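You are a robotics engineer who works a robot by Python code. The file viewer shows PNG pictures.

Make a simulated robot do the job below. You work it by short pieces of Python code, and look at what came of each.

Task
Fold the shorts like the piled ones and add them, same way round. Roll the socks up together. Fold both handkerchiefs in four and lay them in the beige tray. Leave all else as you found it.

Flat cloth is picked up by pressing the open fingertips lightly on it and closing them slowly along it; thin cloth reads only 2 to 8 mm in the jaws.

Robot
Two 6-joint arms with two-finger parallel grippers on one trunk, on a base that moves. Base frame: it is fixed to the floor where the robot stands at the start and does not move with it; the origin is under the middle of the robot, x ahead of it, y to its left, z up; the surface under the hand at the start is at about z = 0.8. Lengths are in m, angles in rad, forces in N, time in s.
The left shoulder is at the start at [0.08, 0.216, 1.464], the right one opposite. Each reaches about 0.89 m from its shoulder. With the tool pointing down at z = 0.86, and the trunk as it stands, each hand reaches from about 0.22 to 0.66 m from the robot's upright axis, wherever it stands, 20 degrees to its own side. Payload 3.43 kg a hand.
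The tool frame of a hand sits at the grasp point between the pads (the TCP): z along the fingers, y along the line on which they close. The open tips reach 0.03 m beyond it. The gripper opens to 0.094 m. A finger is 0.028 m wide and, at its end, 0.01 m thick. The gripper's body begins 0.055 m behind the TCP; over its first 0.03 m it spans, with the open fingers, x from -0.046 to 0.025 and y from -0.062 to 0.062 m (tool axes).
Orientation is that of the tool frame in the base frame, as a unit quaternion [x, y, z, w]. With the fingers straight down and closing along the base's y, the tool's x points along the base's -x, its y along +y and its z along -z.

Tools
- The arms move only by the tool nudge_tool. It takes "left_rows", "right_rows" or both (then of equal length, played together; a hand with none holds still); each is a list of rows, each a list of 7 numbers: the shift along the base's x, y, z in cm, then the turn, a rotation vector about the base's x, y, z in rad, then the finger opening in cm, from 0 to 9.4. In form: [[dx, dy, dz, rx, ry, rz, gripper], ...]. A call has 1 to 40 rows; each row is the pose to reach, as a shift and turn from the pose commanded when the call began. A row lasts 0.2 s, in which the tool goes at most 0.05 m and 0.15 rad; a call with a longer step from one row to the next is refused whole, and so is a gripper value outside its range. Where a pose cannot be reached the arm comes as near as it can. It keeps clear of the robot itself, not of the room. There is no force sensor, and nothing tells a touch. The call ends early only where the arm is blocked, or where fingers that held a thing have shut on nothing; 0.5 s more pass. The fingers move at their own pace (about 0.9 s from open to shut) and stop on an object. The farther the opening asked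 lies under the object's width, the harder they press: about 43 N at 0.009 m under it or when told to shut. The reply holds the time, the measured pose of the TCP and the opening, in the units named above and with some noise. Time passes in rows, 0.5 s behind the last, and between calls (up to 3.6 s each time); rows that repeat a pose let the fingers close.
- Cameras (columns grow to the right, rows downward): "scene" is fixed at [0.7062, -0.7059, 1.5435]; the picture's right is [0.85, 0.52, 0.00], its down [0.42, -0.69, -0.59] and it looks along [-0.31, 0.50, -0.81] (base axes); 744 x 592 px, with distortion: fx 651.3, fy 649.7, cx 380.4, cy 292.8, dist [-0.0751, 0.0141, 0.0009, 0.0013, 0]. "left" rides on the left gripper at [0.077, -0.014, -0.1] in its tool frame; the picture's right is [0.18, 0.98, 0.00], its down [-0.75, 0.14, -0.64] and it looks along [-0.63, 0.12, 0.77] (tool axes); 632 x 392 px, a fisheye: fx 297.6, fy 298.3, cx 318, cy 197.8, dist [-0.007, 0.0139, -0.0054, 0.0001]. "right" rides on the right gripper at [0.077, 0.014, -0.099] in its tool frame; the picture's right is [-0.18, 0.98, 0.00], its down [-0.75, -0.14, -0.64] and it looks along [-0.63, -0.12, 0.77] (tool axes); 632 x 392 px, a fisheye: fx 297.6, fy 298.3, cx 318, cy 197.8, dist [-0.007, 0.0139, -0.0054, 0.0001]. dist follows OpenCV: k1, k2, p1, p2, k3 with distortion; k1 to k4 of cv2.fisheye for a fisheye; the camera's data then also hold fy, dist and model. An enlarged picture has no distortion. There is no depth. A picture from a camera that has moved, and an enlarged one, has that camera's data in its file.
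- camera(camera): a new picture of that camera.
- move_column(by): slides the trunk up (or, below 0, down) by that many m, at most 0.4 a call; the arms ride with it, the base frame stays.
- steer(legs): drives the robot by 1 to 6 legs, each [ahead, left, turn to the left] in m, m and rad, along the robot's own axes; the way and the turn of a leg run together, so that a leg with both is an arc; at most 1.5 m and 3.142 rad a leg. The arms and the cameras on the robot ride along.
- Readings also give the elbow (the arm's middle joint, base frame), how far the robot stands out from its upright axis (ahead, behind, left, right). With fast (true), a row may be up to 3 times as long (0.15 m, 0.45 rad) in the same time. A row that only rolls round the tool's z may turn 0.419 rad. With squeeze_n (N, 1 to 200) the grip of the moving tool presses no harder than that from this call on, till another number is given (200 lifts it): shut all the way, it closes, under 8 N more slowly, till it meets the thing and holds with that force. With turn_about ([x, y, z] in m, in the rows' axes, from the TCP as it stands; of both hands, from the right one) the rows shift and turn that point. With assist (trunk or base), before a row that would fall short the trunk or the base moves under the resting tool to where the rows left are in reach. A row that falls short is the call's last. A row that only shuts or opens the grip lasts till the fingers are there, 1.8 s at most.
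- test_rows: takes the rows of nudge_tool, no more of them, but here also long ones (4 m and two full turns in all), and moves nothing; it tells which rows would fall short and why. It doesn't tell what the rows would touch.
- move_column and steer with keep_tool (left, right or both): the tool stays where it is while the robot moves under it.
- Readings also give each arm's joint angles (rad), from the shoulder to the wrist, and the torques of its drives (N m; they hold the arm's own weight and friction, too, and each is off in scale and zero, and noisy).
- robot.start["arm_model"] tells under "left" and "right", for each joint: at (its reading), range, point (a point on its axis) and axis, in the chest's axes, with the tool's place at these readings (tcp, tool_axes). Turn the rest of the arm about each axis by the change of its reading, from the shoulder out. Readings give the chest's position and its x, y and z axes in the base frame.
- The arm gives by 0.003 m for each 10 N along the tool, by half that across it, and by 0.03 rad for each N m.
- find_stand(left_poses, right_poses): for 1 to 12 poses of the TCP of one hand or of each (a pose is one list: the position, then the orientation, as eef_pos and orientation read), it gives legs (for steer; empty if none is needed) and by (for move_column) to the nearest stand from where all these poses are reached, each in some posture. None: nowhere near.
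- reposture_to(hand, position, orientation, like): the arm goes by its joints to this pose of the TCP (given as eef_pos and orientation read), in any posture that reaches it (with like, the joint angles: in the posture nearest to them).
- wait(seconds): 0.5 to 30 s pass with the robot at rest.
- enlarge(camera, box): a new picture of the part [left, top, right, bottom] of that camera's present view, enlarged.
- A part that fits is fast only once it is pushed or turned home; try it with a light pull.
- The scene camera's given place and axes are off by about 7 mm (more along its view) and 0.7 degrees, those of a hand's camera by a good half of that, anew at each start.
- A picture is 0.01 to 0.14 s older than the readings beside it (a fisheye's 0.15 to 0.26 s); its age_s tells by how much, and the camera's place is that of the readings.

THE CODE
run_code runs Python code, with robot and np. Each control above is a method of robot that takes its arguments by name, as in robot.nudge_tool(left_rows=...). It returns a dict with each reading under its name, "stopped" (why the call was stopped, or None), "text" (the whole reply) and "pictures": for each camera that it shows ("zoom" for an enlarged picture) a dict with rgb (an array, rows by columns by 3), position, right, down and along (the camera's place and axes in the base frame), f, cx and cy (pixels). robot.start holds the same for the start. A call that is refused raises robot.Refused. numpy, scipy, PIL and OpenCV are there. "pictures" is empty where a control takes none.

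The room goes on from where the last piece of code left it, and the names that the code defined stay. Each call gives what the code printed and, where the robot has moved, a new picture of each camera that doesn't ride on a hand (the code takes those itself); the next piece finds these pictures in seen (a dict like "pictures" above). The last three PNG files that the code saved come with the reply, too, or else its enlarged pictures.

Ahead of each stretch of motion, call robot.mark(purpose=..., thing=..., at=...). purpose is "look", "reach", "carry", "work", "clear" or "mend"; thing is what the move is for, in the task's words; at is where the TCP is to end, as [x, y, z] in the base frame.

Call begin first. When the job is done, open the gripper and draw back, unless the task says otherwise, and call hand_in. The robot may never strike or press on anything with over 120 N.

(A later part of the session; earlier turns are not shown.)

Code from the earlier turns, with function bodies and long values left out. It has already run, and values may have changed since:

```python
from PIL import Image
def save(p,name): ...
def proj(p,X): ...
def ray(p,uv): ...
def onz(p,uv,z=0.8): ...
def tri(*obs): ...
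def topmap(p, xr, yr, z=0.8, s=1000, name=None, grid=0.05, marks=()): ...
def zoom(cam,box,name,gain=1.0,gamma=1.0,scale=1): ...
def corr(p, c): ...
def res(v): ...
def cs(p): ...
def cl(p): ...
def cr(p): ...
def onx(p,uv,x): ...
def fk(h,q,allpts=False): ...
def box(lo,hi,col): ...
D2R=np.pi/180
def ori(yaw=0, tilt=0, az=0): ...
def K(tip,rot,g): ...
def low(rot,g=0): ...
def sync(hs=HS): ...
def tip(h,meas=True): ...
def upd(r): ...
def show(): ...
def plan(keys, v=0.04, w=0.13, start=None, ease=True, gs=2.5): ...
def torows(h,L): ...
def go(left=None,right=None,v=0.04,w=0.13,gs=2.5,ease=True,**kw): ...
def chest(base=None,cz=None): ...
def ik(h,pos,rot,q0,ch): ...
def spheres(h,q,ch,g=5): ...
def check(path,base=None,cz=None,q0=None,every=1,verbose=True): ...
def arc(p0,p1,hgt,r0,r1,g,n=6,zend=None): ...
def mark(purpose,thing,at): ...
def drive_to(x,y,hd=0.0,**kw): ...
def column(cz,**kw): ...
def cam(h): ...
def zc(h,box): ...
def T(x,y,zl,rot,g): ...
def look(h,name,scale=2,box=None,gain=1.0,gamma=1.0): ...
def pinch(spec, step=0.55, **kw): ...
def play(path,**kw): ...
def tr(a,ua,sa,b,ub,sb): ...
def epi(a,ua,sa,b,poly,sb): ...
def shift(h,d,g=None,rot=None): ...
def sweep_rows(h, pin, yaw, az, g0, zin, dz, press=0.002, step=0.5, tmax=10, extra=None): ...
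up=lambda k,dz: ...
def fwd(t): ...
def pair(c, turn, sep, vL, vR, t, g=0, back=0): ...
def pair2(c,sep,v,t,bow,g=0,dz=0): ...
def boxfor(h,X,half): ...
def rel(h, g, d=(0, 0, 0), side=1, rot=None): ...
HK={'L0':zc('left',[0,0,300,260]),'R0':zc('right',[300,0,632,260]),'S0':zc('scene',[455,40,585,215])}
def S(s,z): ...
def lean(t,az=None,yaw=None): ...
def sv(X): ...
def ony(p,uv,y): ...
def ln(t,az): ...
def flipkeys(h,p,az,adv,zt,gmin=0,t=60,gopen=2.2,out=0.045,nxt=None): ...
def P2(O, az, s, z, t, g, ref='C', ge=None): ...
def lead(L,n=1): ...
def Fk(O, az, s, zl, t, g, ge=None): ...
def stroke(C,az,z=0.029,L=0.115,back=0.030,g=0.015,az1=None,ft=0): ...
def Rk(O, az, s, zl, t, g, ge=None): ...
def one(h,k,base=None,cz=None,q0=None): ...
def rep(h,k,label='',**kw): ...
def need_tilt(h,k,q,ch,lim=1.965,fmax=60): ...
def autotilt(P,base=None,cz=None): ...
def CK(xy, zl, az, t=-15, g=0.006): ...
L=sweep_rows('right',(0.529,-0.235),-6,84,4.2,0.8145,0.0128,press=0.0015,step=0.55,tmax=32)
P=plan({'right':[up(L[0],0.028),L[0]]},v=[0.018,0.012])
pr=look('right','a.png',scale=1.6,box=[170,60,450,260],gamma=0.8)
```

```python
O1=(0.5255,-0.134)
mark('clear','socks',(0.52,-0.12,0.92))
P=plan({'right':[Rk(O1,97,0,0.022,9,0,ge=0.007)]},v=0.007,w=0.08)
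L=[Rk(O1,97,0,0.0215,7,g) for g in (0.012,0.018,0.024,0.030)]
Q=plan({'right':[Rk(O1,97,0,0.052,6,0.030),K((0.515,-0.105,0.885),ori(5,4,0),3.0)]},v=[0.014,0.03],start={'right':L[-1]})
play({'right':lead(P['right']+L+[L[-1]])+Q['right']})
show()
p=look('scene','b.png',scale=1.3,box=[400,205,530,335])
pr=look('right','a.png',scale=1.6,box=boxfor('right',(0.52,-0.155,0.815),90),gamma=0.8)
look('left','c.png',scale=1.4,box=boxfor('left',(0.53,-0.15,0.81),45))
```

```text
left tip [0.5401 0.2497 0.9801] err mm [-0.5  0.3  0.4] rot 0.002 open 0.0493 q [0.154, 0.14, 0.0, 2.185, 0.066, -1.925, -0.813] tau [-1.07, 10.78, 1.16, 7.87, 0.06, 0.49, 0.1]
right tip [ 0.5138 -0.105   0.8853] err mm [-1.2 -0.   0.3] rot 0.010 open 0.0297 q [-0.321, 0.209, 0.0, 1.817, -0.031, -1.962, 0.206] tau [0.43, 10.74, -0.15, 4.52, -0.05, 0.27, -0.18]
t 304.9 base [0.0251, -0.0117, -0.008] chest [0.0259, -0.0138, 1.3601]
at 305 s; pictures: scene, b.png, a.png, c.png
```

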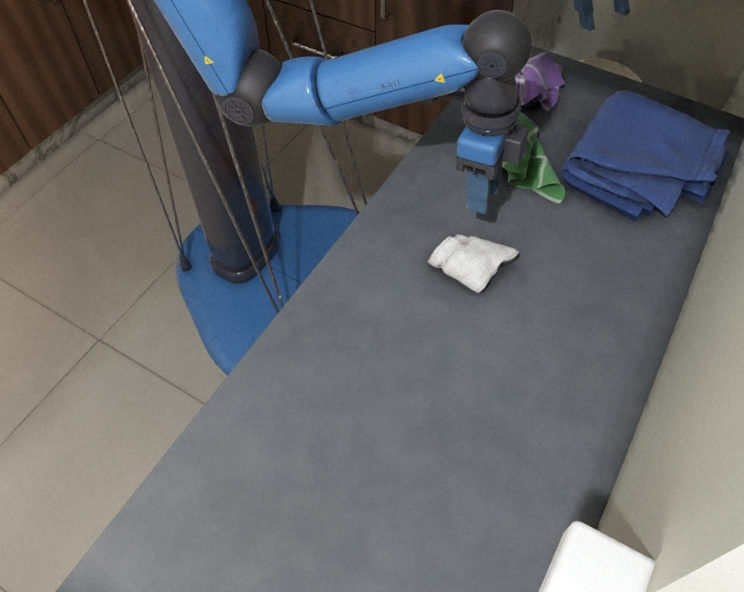

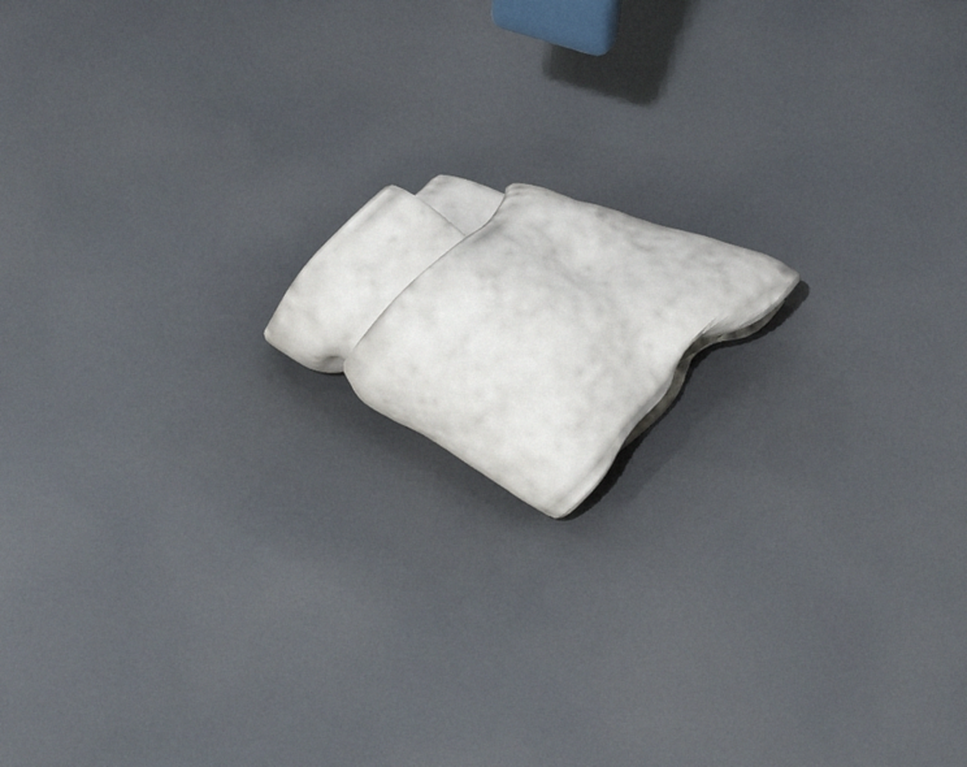

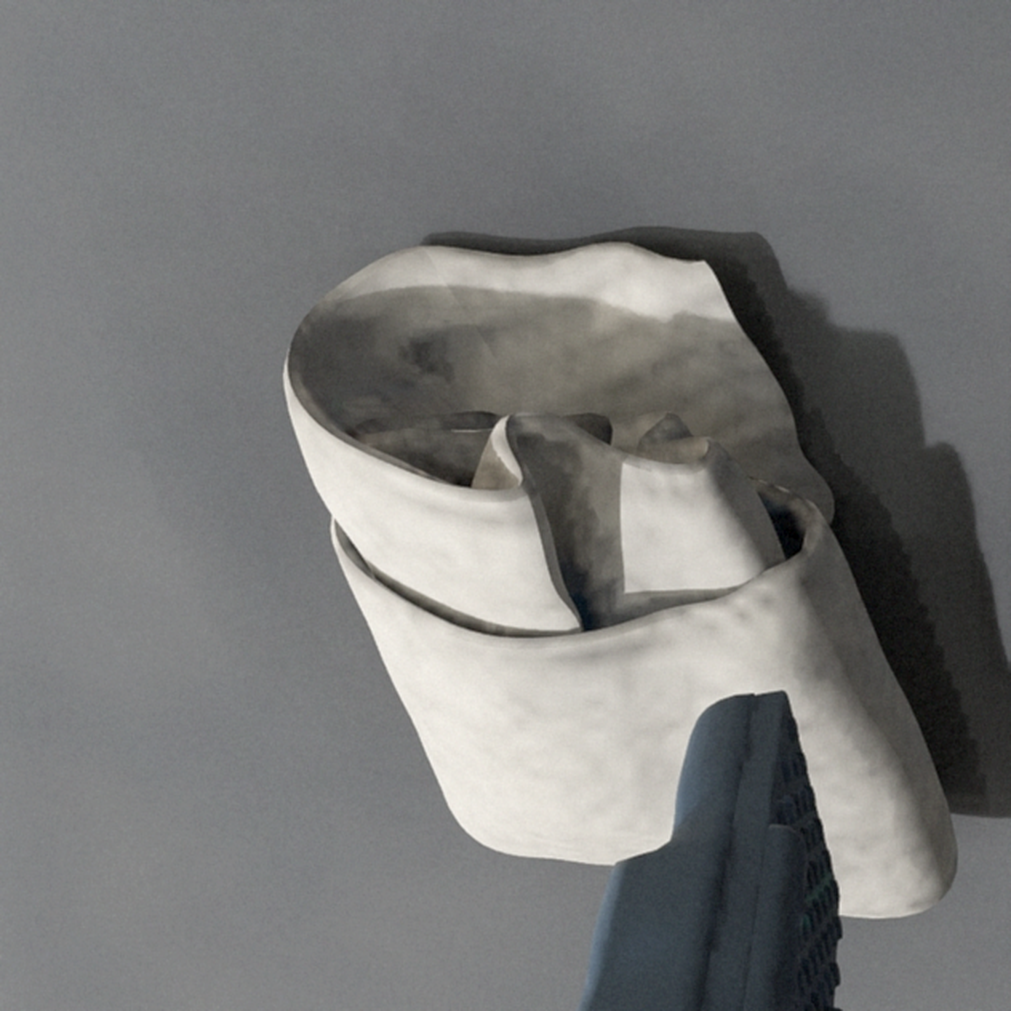

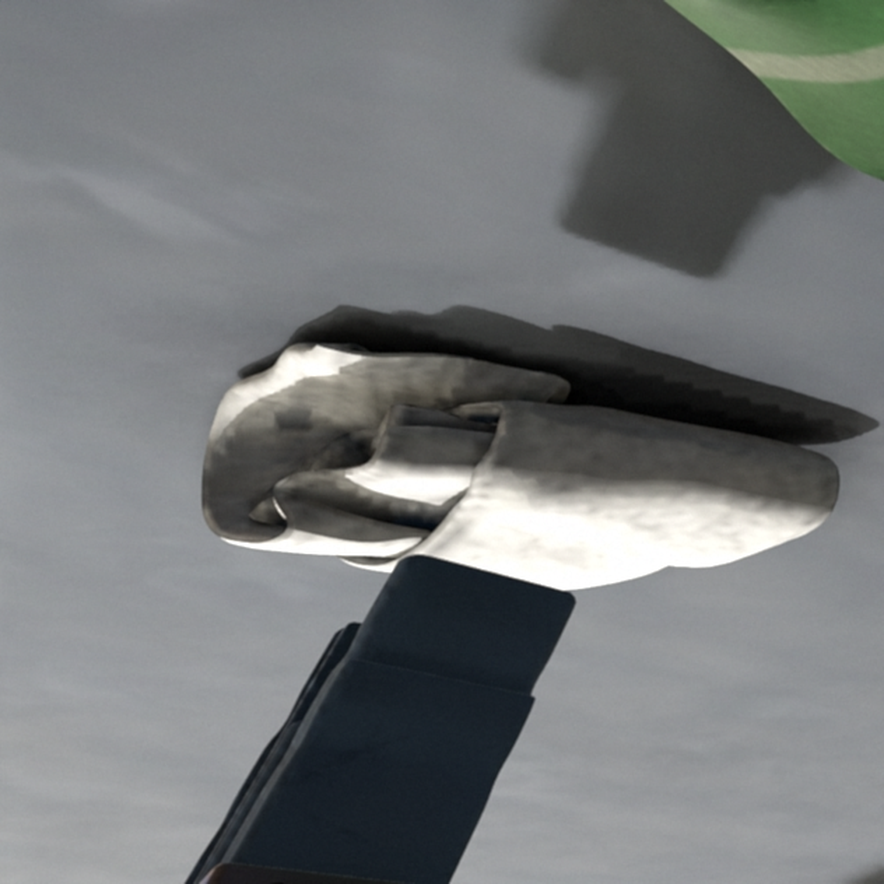

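```python
ps=zc('scene',[400,205,530,335]); pr=zc('right',boxfor('right',(0.52,-0.155,0.815),90)); pl=zc('left',boxfor('left',(0.53,-0.15,0.81),45))
print('pleat crest',tr(ps,(385,187),1.3,pr,(520,490),1.6))
print('inner rear',tr(ps,(265,335),1.3,pr,(285,370),1.6))
print('outer rear',tr(ps,(347,372),1.3,pr,(332,530),1.6))
print('outer front',tr(ps,(510,187),1.3,pr,(815,525),1.6))
print('heel',tr(ps,(800,275),1.3,pr,(955,870),1.6))
print('heel l',tr(ps,(800,275),1.3,pl,(837,480),1.4))
topmap(pr,(0.42,0.62),(-0.28,-0.00),z=0.818,s=3500,name='c.png',grid=0.02)
look('right','a.png',scale=1.8)
look('left','b.png',scale=1.8)
```

```text
pleat crest (array([ 0.4895, -0.1494,  0.8479]), np.float64(0.0003))
inner rear (array([ 0.4794, -0.185 ,  0.8228]), np.float64(0.0009))
outer rear (array([ 0.5015, -0.1862,  0.8245]), np.float64(0.0003))
outer front (array([ 0.5083, -0.1154,  0.8246]), np.float64(0.001))
heel (array([ 0.5799, -0.0987,  0.8176]), np.float64(0.0012))
heel l (array([ 0.5797, -0.0977,  0.8176]), np.float64(0.0009))
at 305 s; pictures: c.png, a.png, b.png
```

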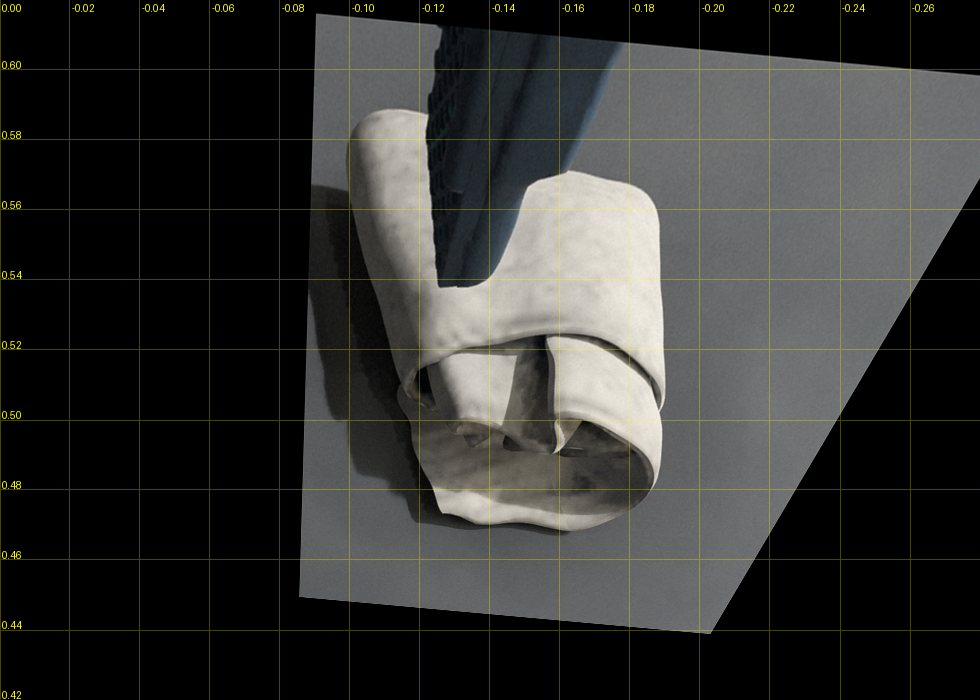

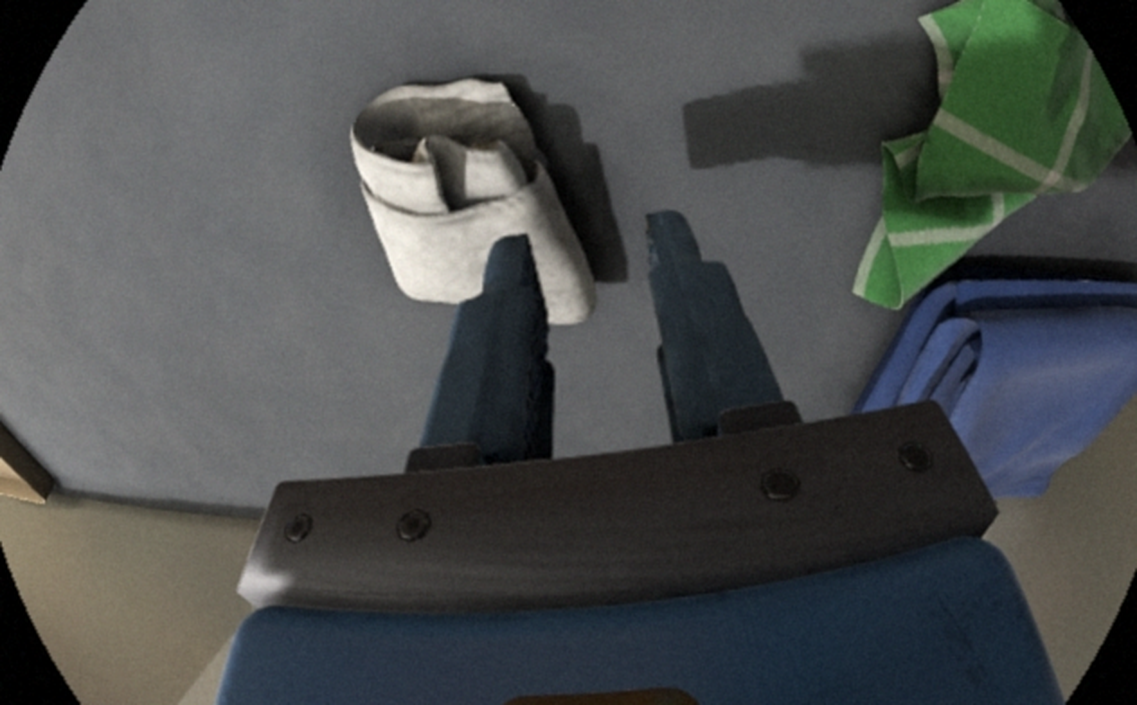

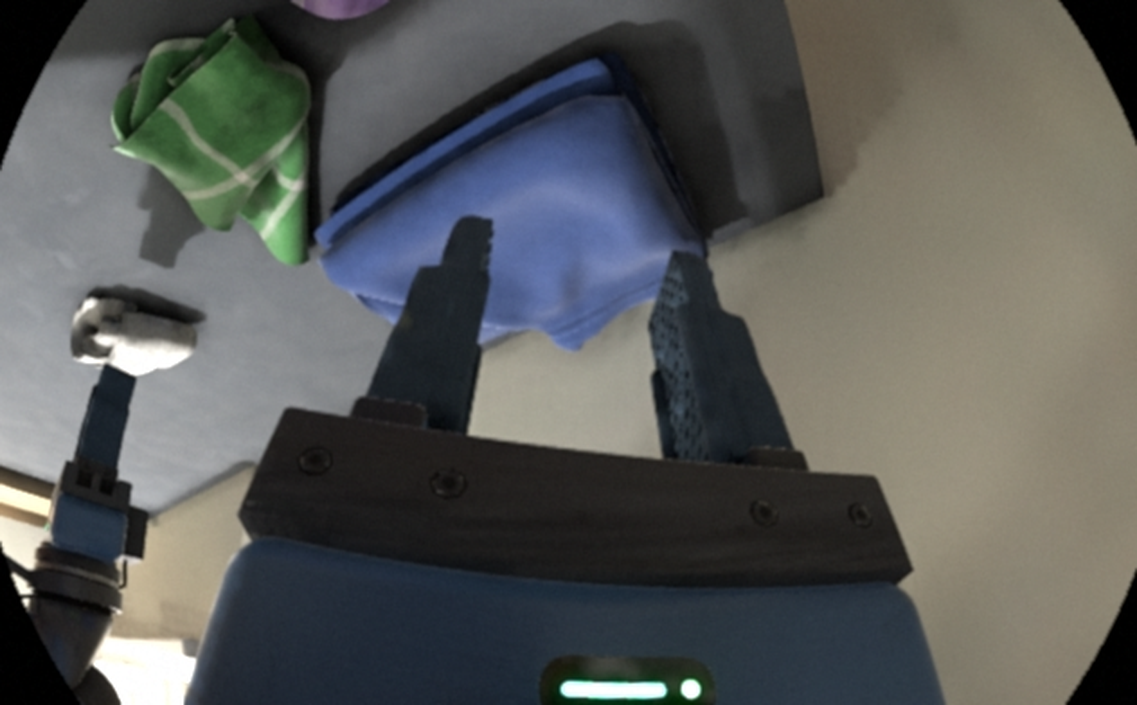

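```python
print(HK.keys())
G1s=look('scene','a.png',scale=1.5,box=[460,100,575,215],gamma=0.8)
G1r=look('right','b.png',scale=1.8,box=[460,0,632,180],gamma=0.8)
G1l=look('left','c.png',scale=1.8,box=[45,0,200,155],gamma=0.8)
```

```text
dict_keys(['L0', 'R0', 'S0'])
at 305 s; pictures: a.png, b.png, c.png
```

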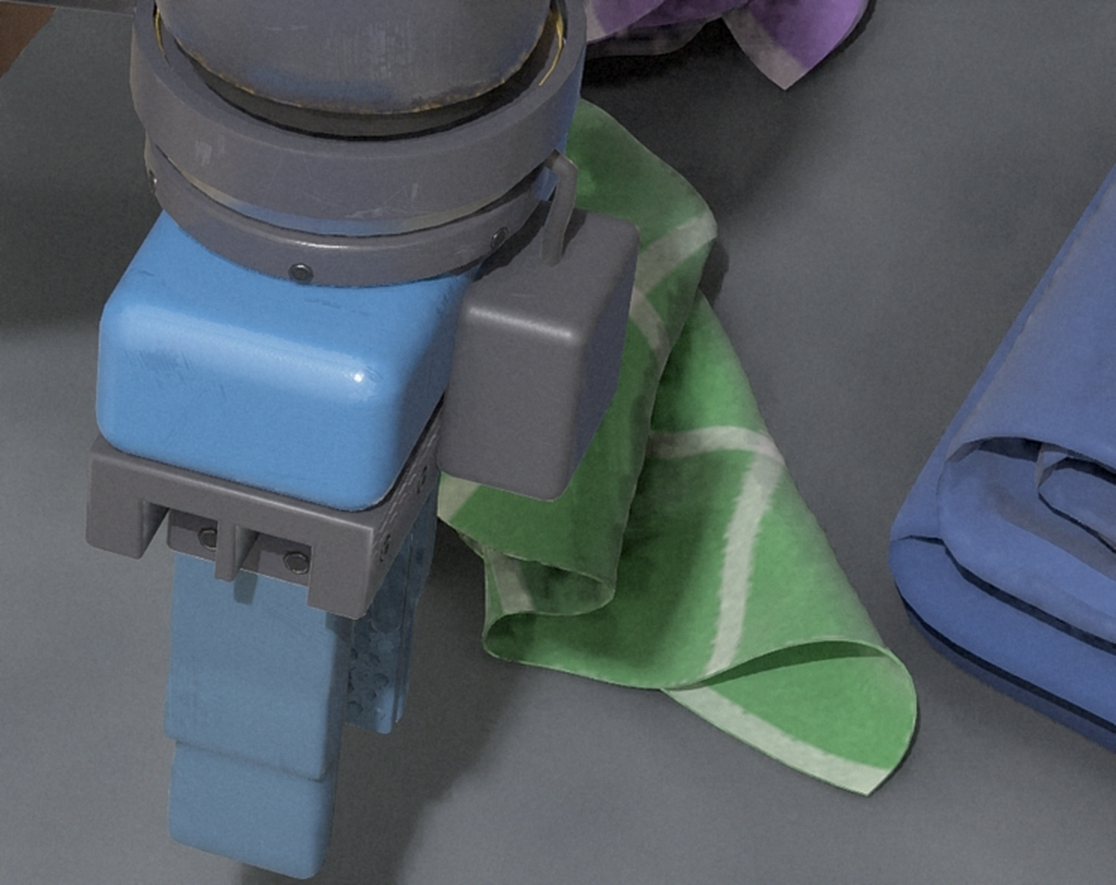

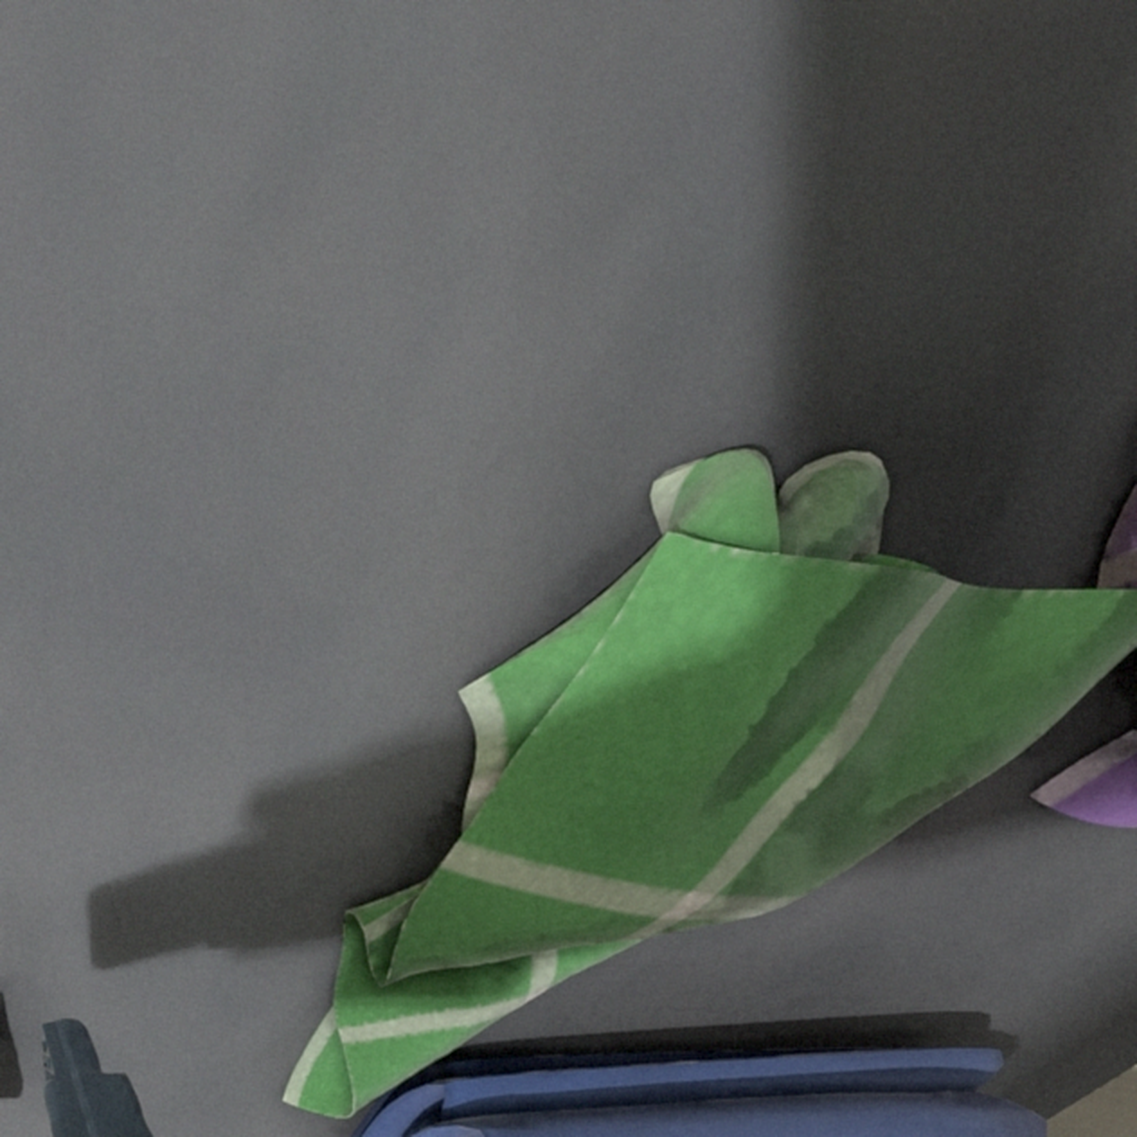

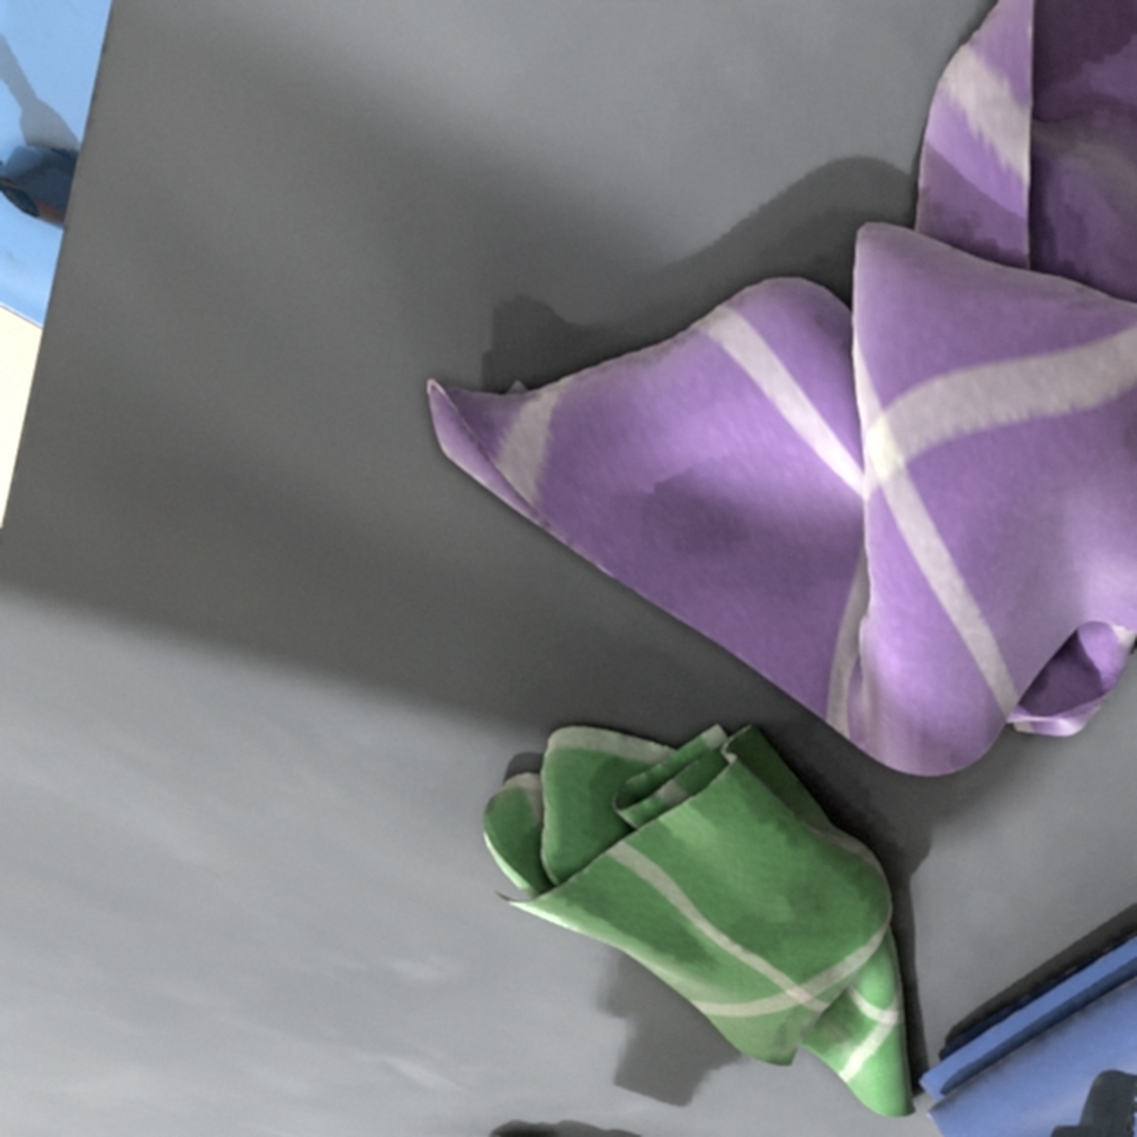

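```python
def sv(p,name,scale=1.5,gamma=0.8):
    im=(np.clip((p['rgb']/255.)**gamma,0,1)*255).astype(np.uint8)
    I=Image.fromarray(im); I.resize((int(I.width*scale),int(I.height*scale)),Image.LANCZOS).save(name)
sv(HK['L0'],'a.png',1.8); sv(HK['R0'],'b.png',1.8); sv(HK['S0'],'c.png',1.6)
for k in HK: print(k,np.round(HK[k]['position'],3),HK[k]['rgb'].shape)
```

```text
L0 [0.601 0.373 1.05 ] (632, 632, 3)
R0 [0.595 0.019 1.047] (632, 632, 3)
S0 [ 0.708 -0.707  1.546] (590, 744, 3)
at 305 s; pictures: a.png, b.png, c.png
```

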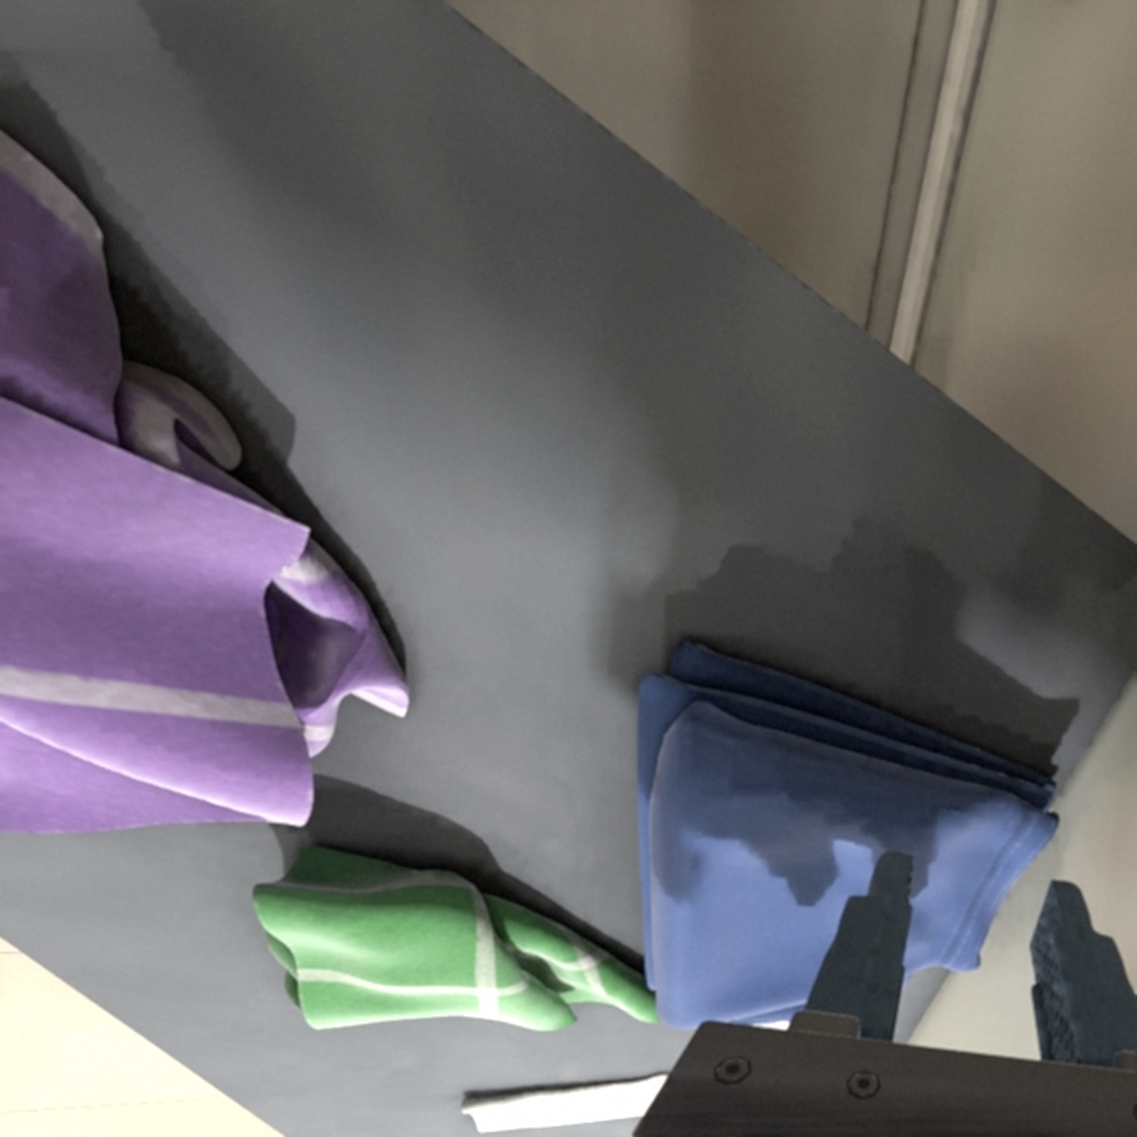

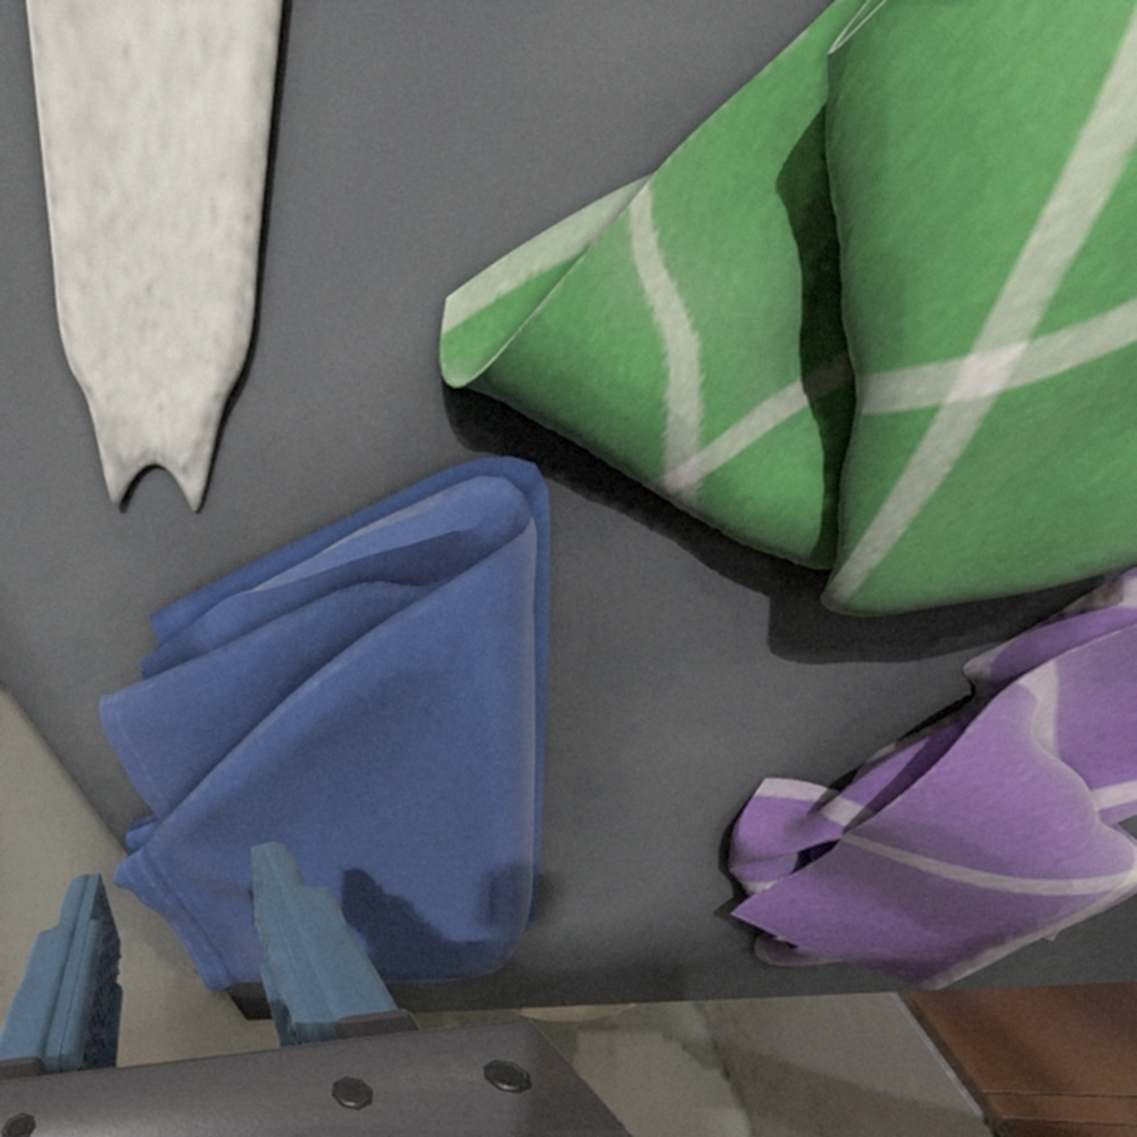

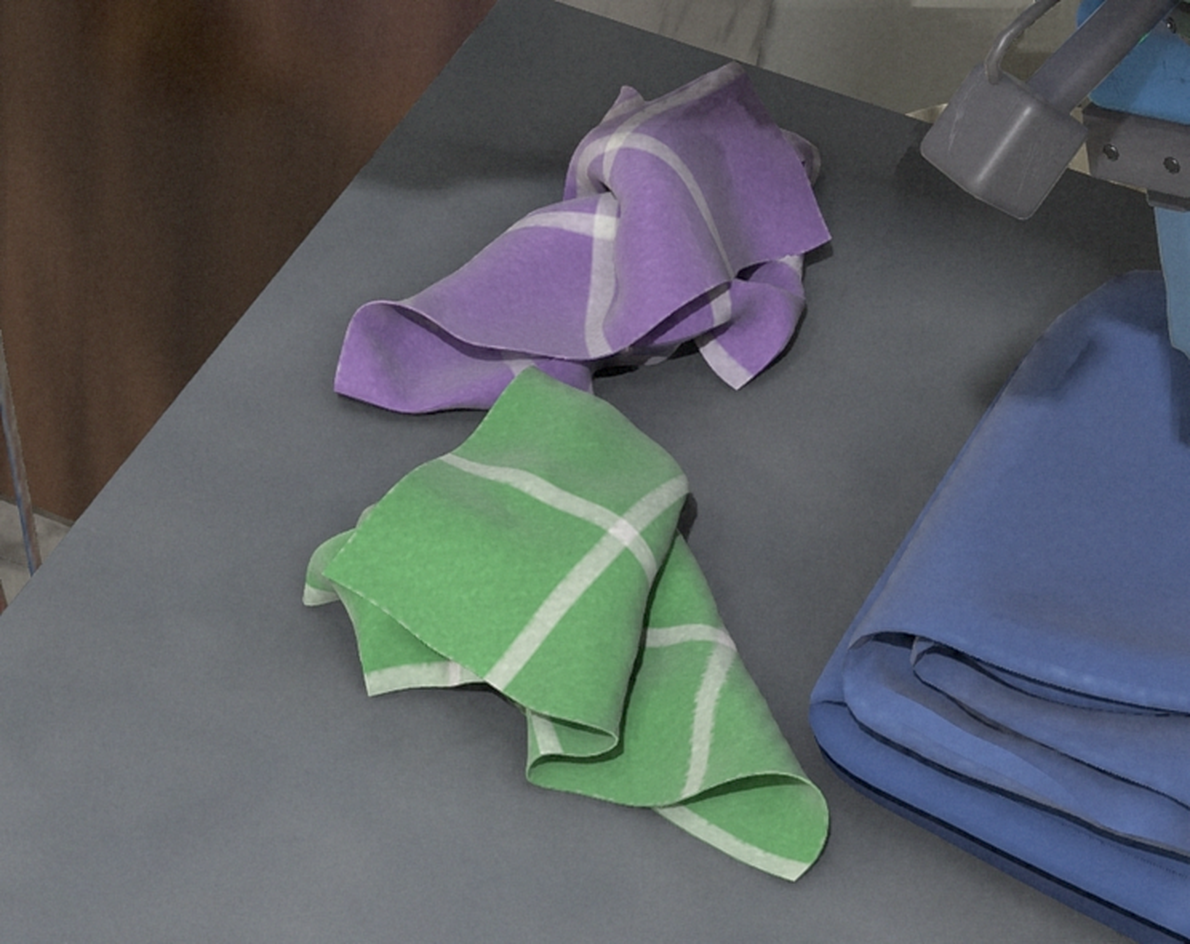

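```python
S0z=HK['S0']
print('A s-r',tr(S0z,(325,572),1.6,G1r,(668,533),1.8)); print('A r-l',tr(G1r,(668,533),1.8,G1l,(510,902),1.8))
print('B s-r',tr(S0z,(795,880),1.6,G1r,(285,1102),1.8)); print('B s-R0',tr(S0z,(795,880),1.6,HK['R0'],(447,297),1.8))
print('C s-r',tr(S0z,(368,695),1.6,G1r,(460,692),1.8))
print('AB stripe1',tr(S0z,(495,683),1.6,G1r,(452,857),1.8))
print('AD stripe1',tr(S0z,(445,457),1.6,G1r,(955,580),1.8), tr(G1r,(955,580),1.8,G1l,(617,847),1.8))
print('cross',tr(S0z,(620,530),1.6,G1r,(690,903),1.8), tr(G1r,(690,903),1.8,G1l,(803,995),1.8))
print('S-fold top',tr(S0z,(617,742),1.6,G1r,(388,982),1.8))
print('S-fold low',tr(S0z,(528,775),1.6,G1r,(347,913),1.8))
print('stripe3',tr(S0z,(690,797),1.6,G1r,(340,1033),1.8))
print('B loop',tr(S0z,(826,815),1.6,G1r,(350,1115),1.8))
print('lobe',tr(S0z,(305,600),1.6,G1r,(652,490),1.8))
print('top AD fold',tr(S0z,(530,368),1.6,G1l,(733,757),1.8))
topmap(S0z,(0.34,0.66),(-0.04,0.40),z=0.803,s=2400,name='a.png',grid=0.02)
topmap(G1r,(0.38,0.64),(-0.04,0.22),z=0.803,s=3500,name='b.png',grid=0.02)
```

```text
A s-r (array([0.4224, 0.0599, 0.8251]), np.float64(0.0009))
A r-l (array([0.4278, 0.0525, 0.8328]), np.float64(0.0056))
B s-r (array([0.5923, 0.0384, 0.8024]), np.float64(0.0006))
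B s-R0 (array([0.5893, 0.0251, 0.8147]), np.float64(0.0048))
C s-r (array([0.4486, 0.0451, 0.7993]), np.float64(0.0001))
AB stripe1 (array([0.4864, 0.0493, 0.8198]), np.float64(0.0))
AD stripe1 (array([0.435 , 0.1181, 0.8347]), np.float64(0.0002)) (array([0.4383, 0.108 , 0.8434]), np.float64(0.0038))
cross (array([0.4979, 0.1068, 0.8421]), np.float64(0.0001)) (array([0.4993, 0.1024, 0.8468]), np.float64(0.0032))
S-fold top (array([0.5276, 0.0487, 0.8174]), np.float64(0.0006))
S-fold low (array([0.5069, 0.0335, 0.8047]), np.float64(0.0004))
stripe3 (array([0.5535, 0.0463, 0.809 ]), np.float64(0.0002))
B loop (array([0.592 , 0.06  , 0.8134]), np.float64(0.0028))
lobe (array([0.4144, 0.0683, 0.8039]), np.float64(0.0004))
top AD fold (array([0.4453, 0.1603, 0.8438]), np.float64(0.0018))
at 305 s; pictures: a.png, b.png
```

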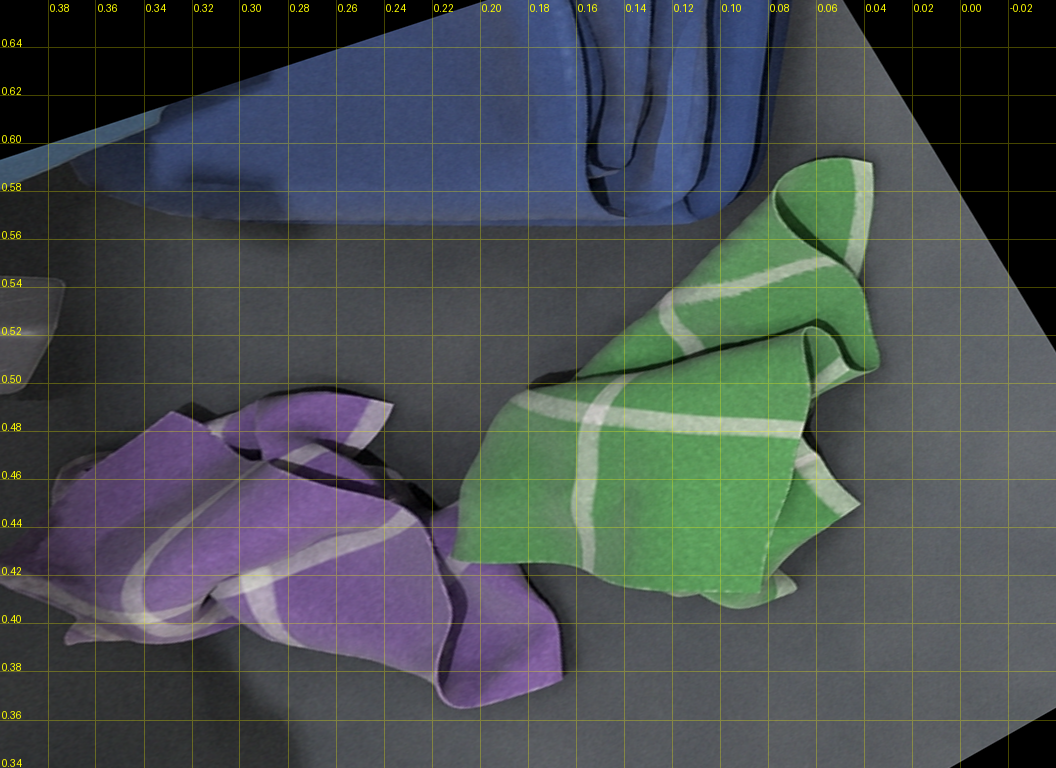

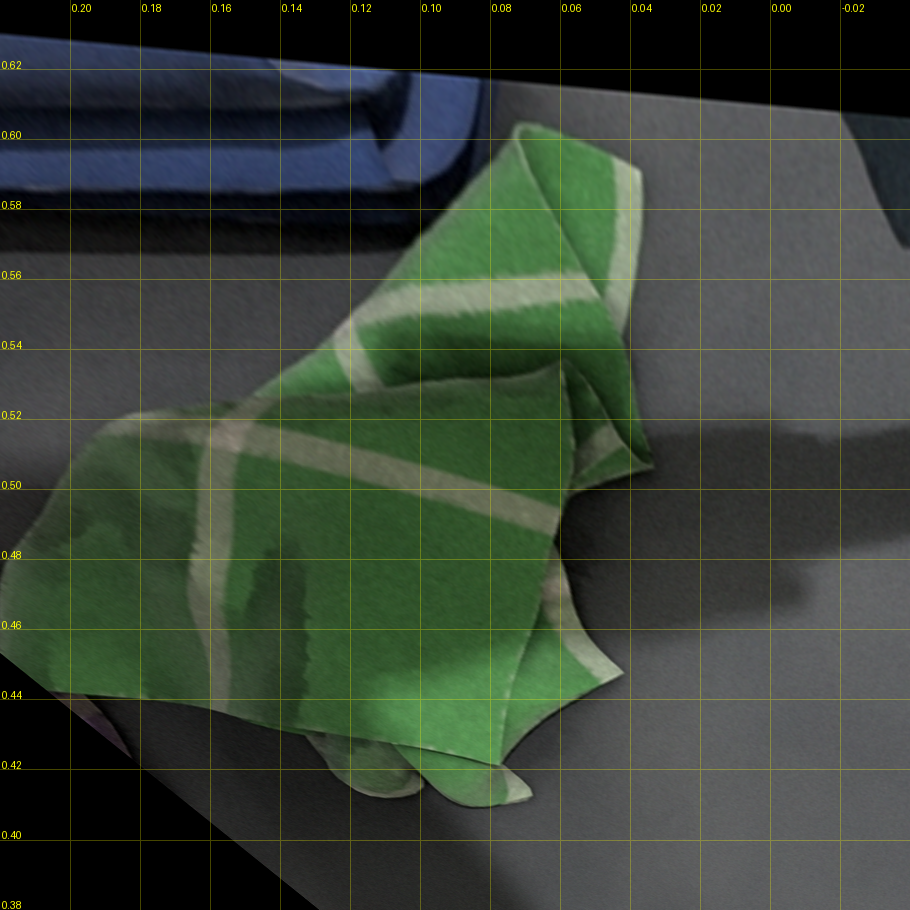

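```python
rA=ori(-35,50,55); zA=rA.apply([0,0,1]); print(zA, rA.apply([0,1,0]))
gA=np.array([0.437,0.070,0.829])
preA=K(gA-0.05*zA*np.array([1,1,0.6]),rA,2.6)
LB=sweep_rows('left',(0.581,0.049),45,135,3.0,0.8014,0.0012,tmax=5)
keys={'left':[K((0.575,0.13,0.945),ori(5,14,0),3.6),K((0.590,0.045,0.885),ori(40,4,0),3.0),up(LB[0],0.04)],
      'right':[K((0.45,-0.05,0.885),ori(-10,22,35),2.8),K((0.412,0.012,0.866),ori(-30,44,52),2.6),preA]}
P=plan(keys,v=[0.04,0.035,0.025])
check(P,every=3)
print(robot.test_rows(left_rows=torows('left',P['left']),right_rows=torows('right',P['right']))['text'])
```

```text
[ 0.4394  0.6275 -0.6428] [0.3687 0.5265 0.766 ]
 0 | l [ 0.11  0.15  2.16  0.04 -1.93 -0.71] e0.000 wall0.246 sill0.76 tab0.240 | r [-0.31  0.18  1.85 -0.01 -1.94  0.24] e0.000 wall0.265 sill0.44 tab0.162 | gap 0.226
 3 | l [-0.06  0.22  2.04 -0.04 -1.95 -0.20] e0.000 wall0.238 sill0.68 tab0.220 | r [-0.36  0.03  2.02  0.06 -1.82  0.43] e0.000 wall0.311 sill0.48 tab0.155 | gap 0.159
 6 | l [-0.18  0.29  1.88 -0.05 -1.94  0.29] e0.000 wall0.215 sill0.62 tab0.202 | r [-0.44 -0.11  2.13  0.08 -1.63  0.65] e0.000 wall0.353 sill0.52 tab0.144 | gap 0.104
 9 | l [-0.30  0.38  1.64 -0.05 -1.90  0.78] e0.000 wall0.194 sill0.56 tab0.186 | r [-0.47 -0.27  2.16  0.25 -1.31  0.87] e0.000 wall0.383 sill0.55 tab0.112 | gap 0.078
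12 | l [-0.33  0.46  1.34 -0.02 -1.80  1.09] e0.000 wall0.168 sill0.52 tab0.132 | r [-0.52 -0.33  2.03  0.40 -0.95  0.99] e0.000 wall0.388 sill0.57 tab0.069 | gap 0.080
13 | l [-0.33  0.48  1.26 -0.01 -1.77  1.12] e0.000 wall0.164 sill0.52 tab0.116 | r [-0.53 -0.32  1.99  0.43 -0.89  1.00] e0.000 wall0.386 sill0.57 tab0.060 | gap 0.079
every row is in reach
at 305 s; pictures: scene
```

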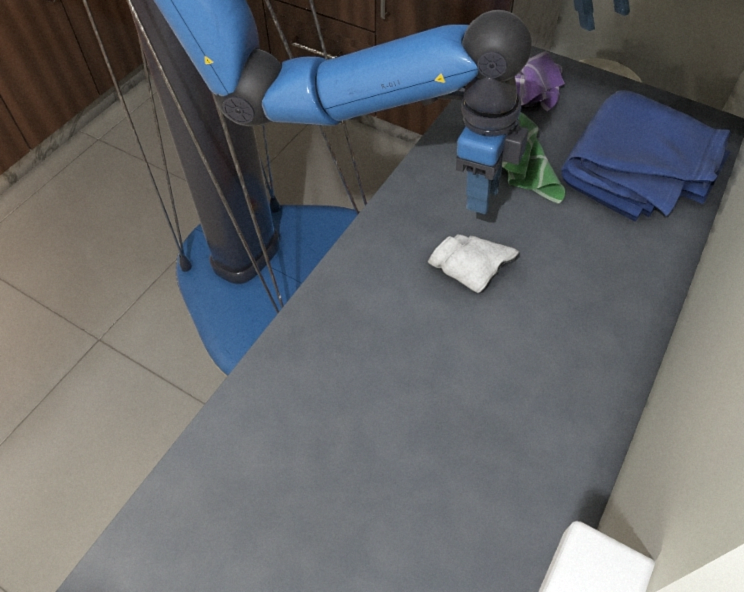

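```python
mark('reach','green handkerchief',preA[0])
play(P); show()
G2r=look('right','a.png',scale=1.6,box=[220,20,480,240],gamma=0.8)
G2l=look('left','b.png',scale=1.6,box=[180,20,440,240],gamma=0.8)
G2s=look('scene','c.png',scale=1.5,box=[445,100,585,230],gamma=0.8)
```

```text
left tip [0.5911 0.0392 0.8391] err mm [-0.5  0.8  0.2] rot 0.005 open 0.0304 q [-0.321, 0.475, 0.0, 1.272, -0.014, -1.782, 1.112] tau [-0.67, 16.76, 1.14, 8.61, 0.04, -0.04, 0.08]
right tip [0.4145 0.038  0.8483] err mm [-0.5 -0.6  0.1] rot 0.007 open 0.0267 q [-0.539, -0.321, 0.0, 1.997, 0.415, -0.901, 1.016] tau [0.0, 2.59, -0.27, 5.54, 0.43, 1.12, -0.14]
t 308.7 base [0.0251, -0.0117, -0.008] chest [0.0261, -0.0141, 1.3601]
at 309 s; pictures: scene, a.png, b.png, c.png
```

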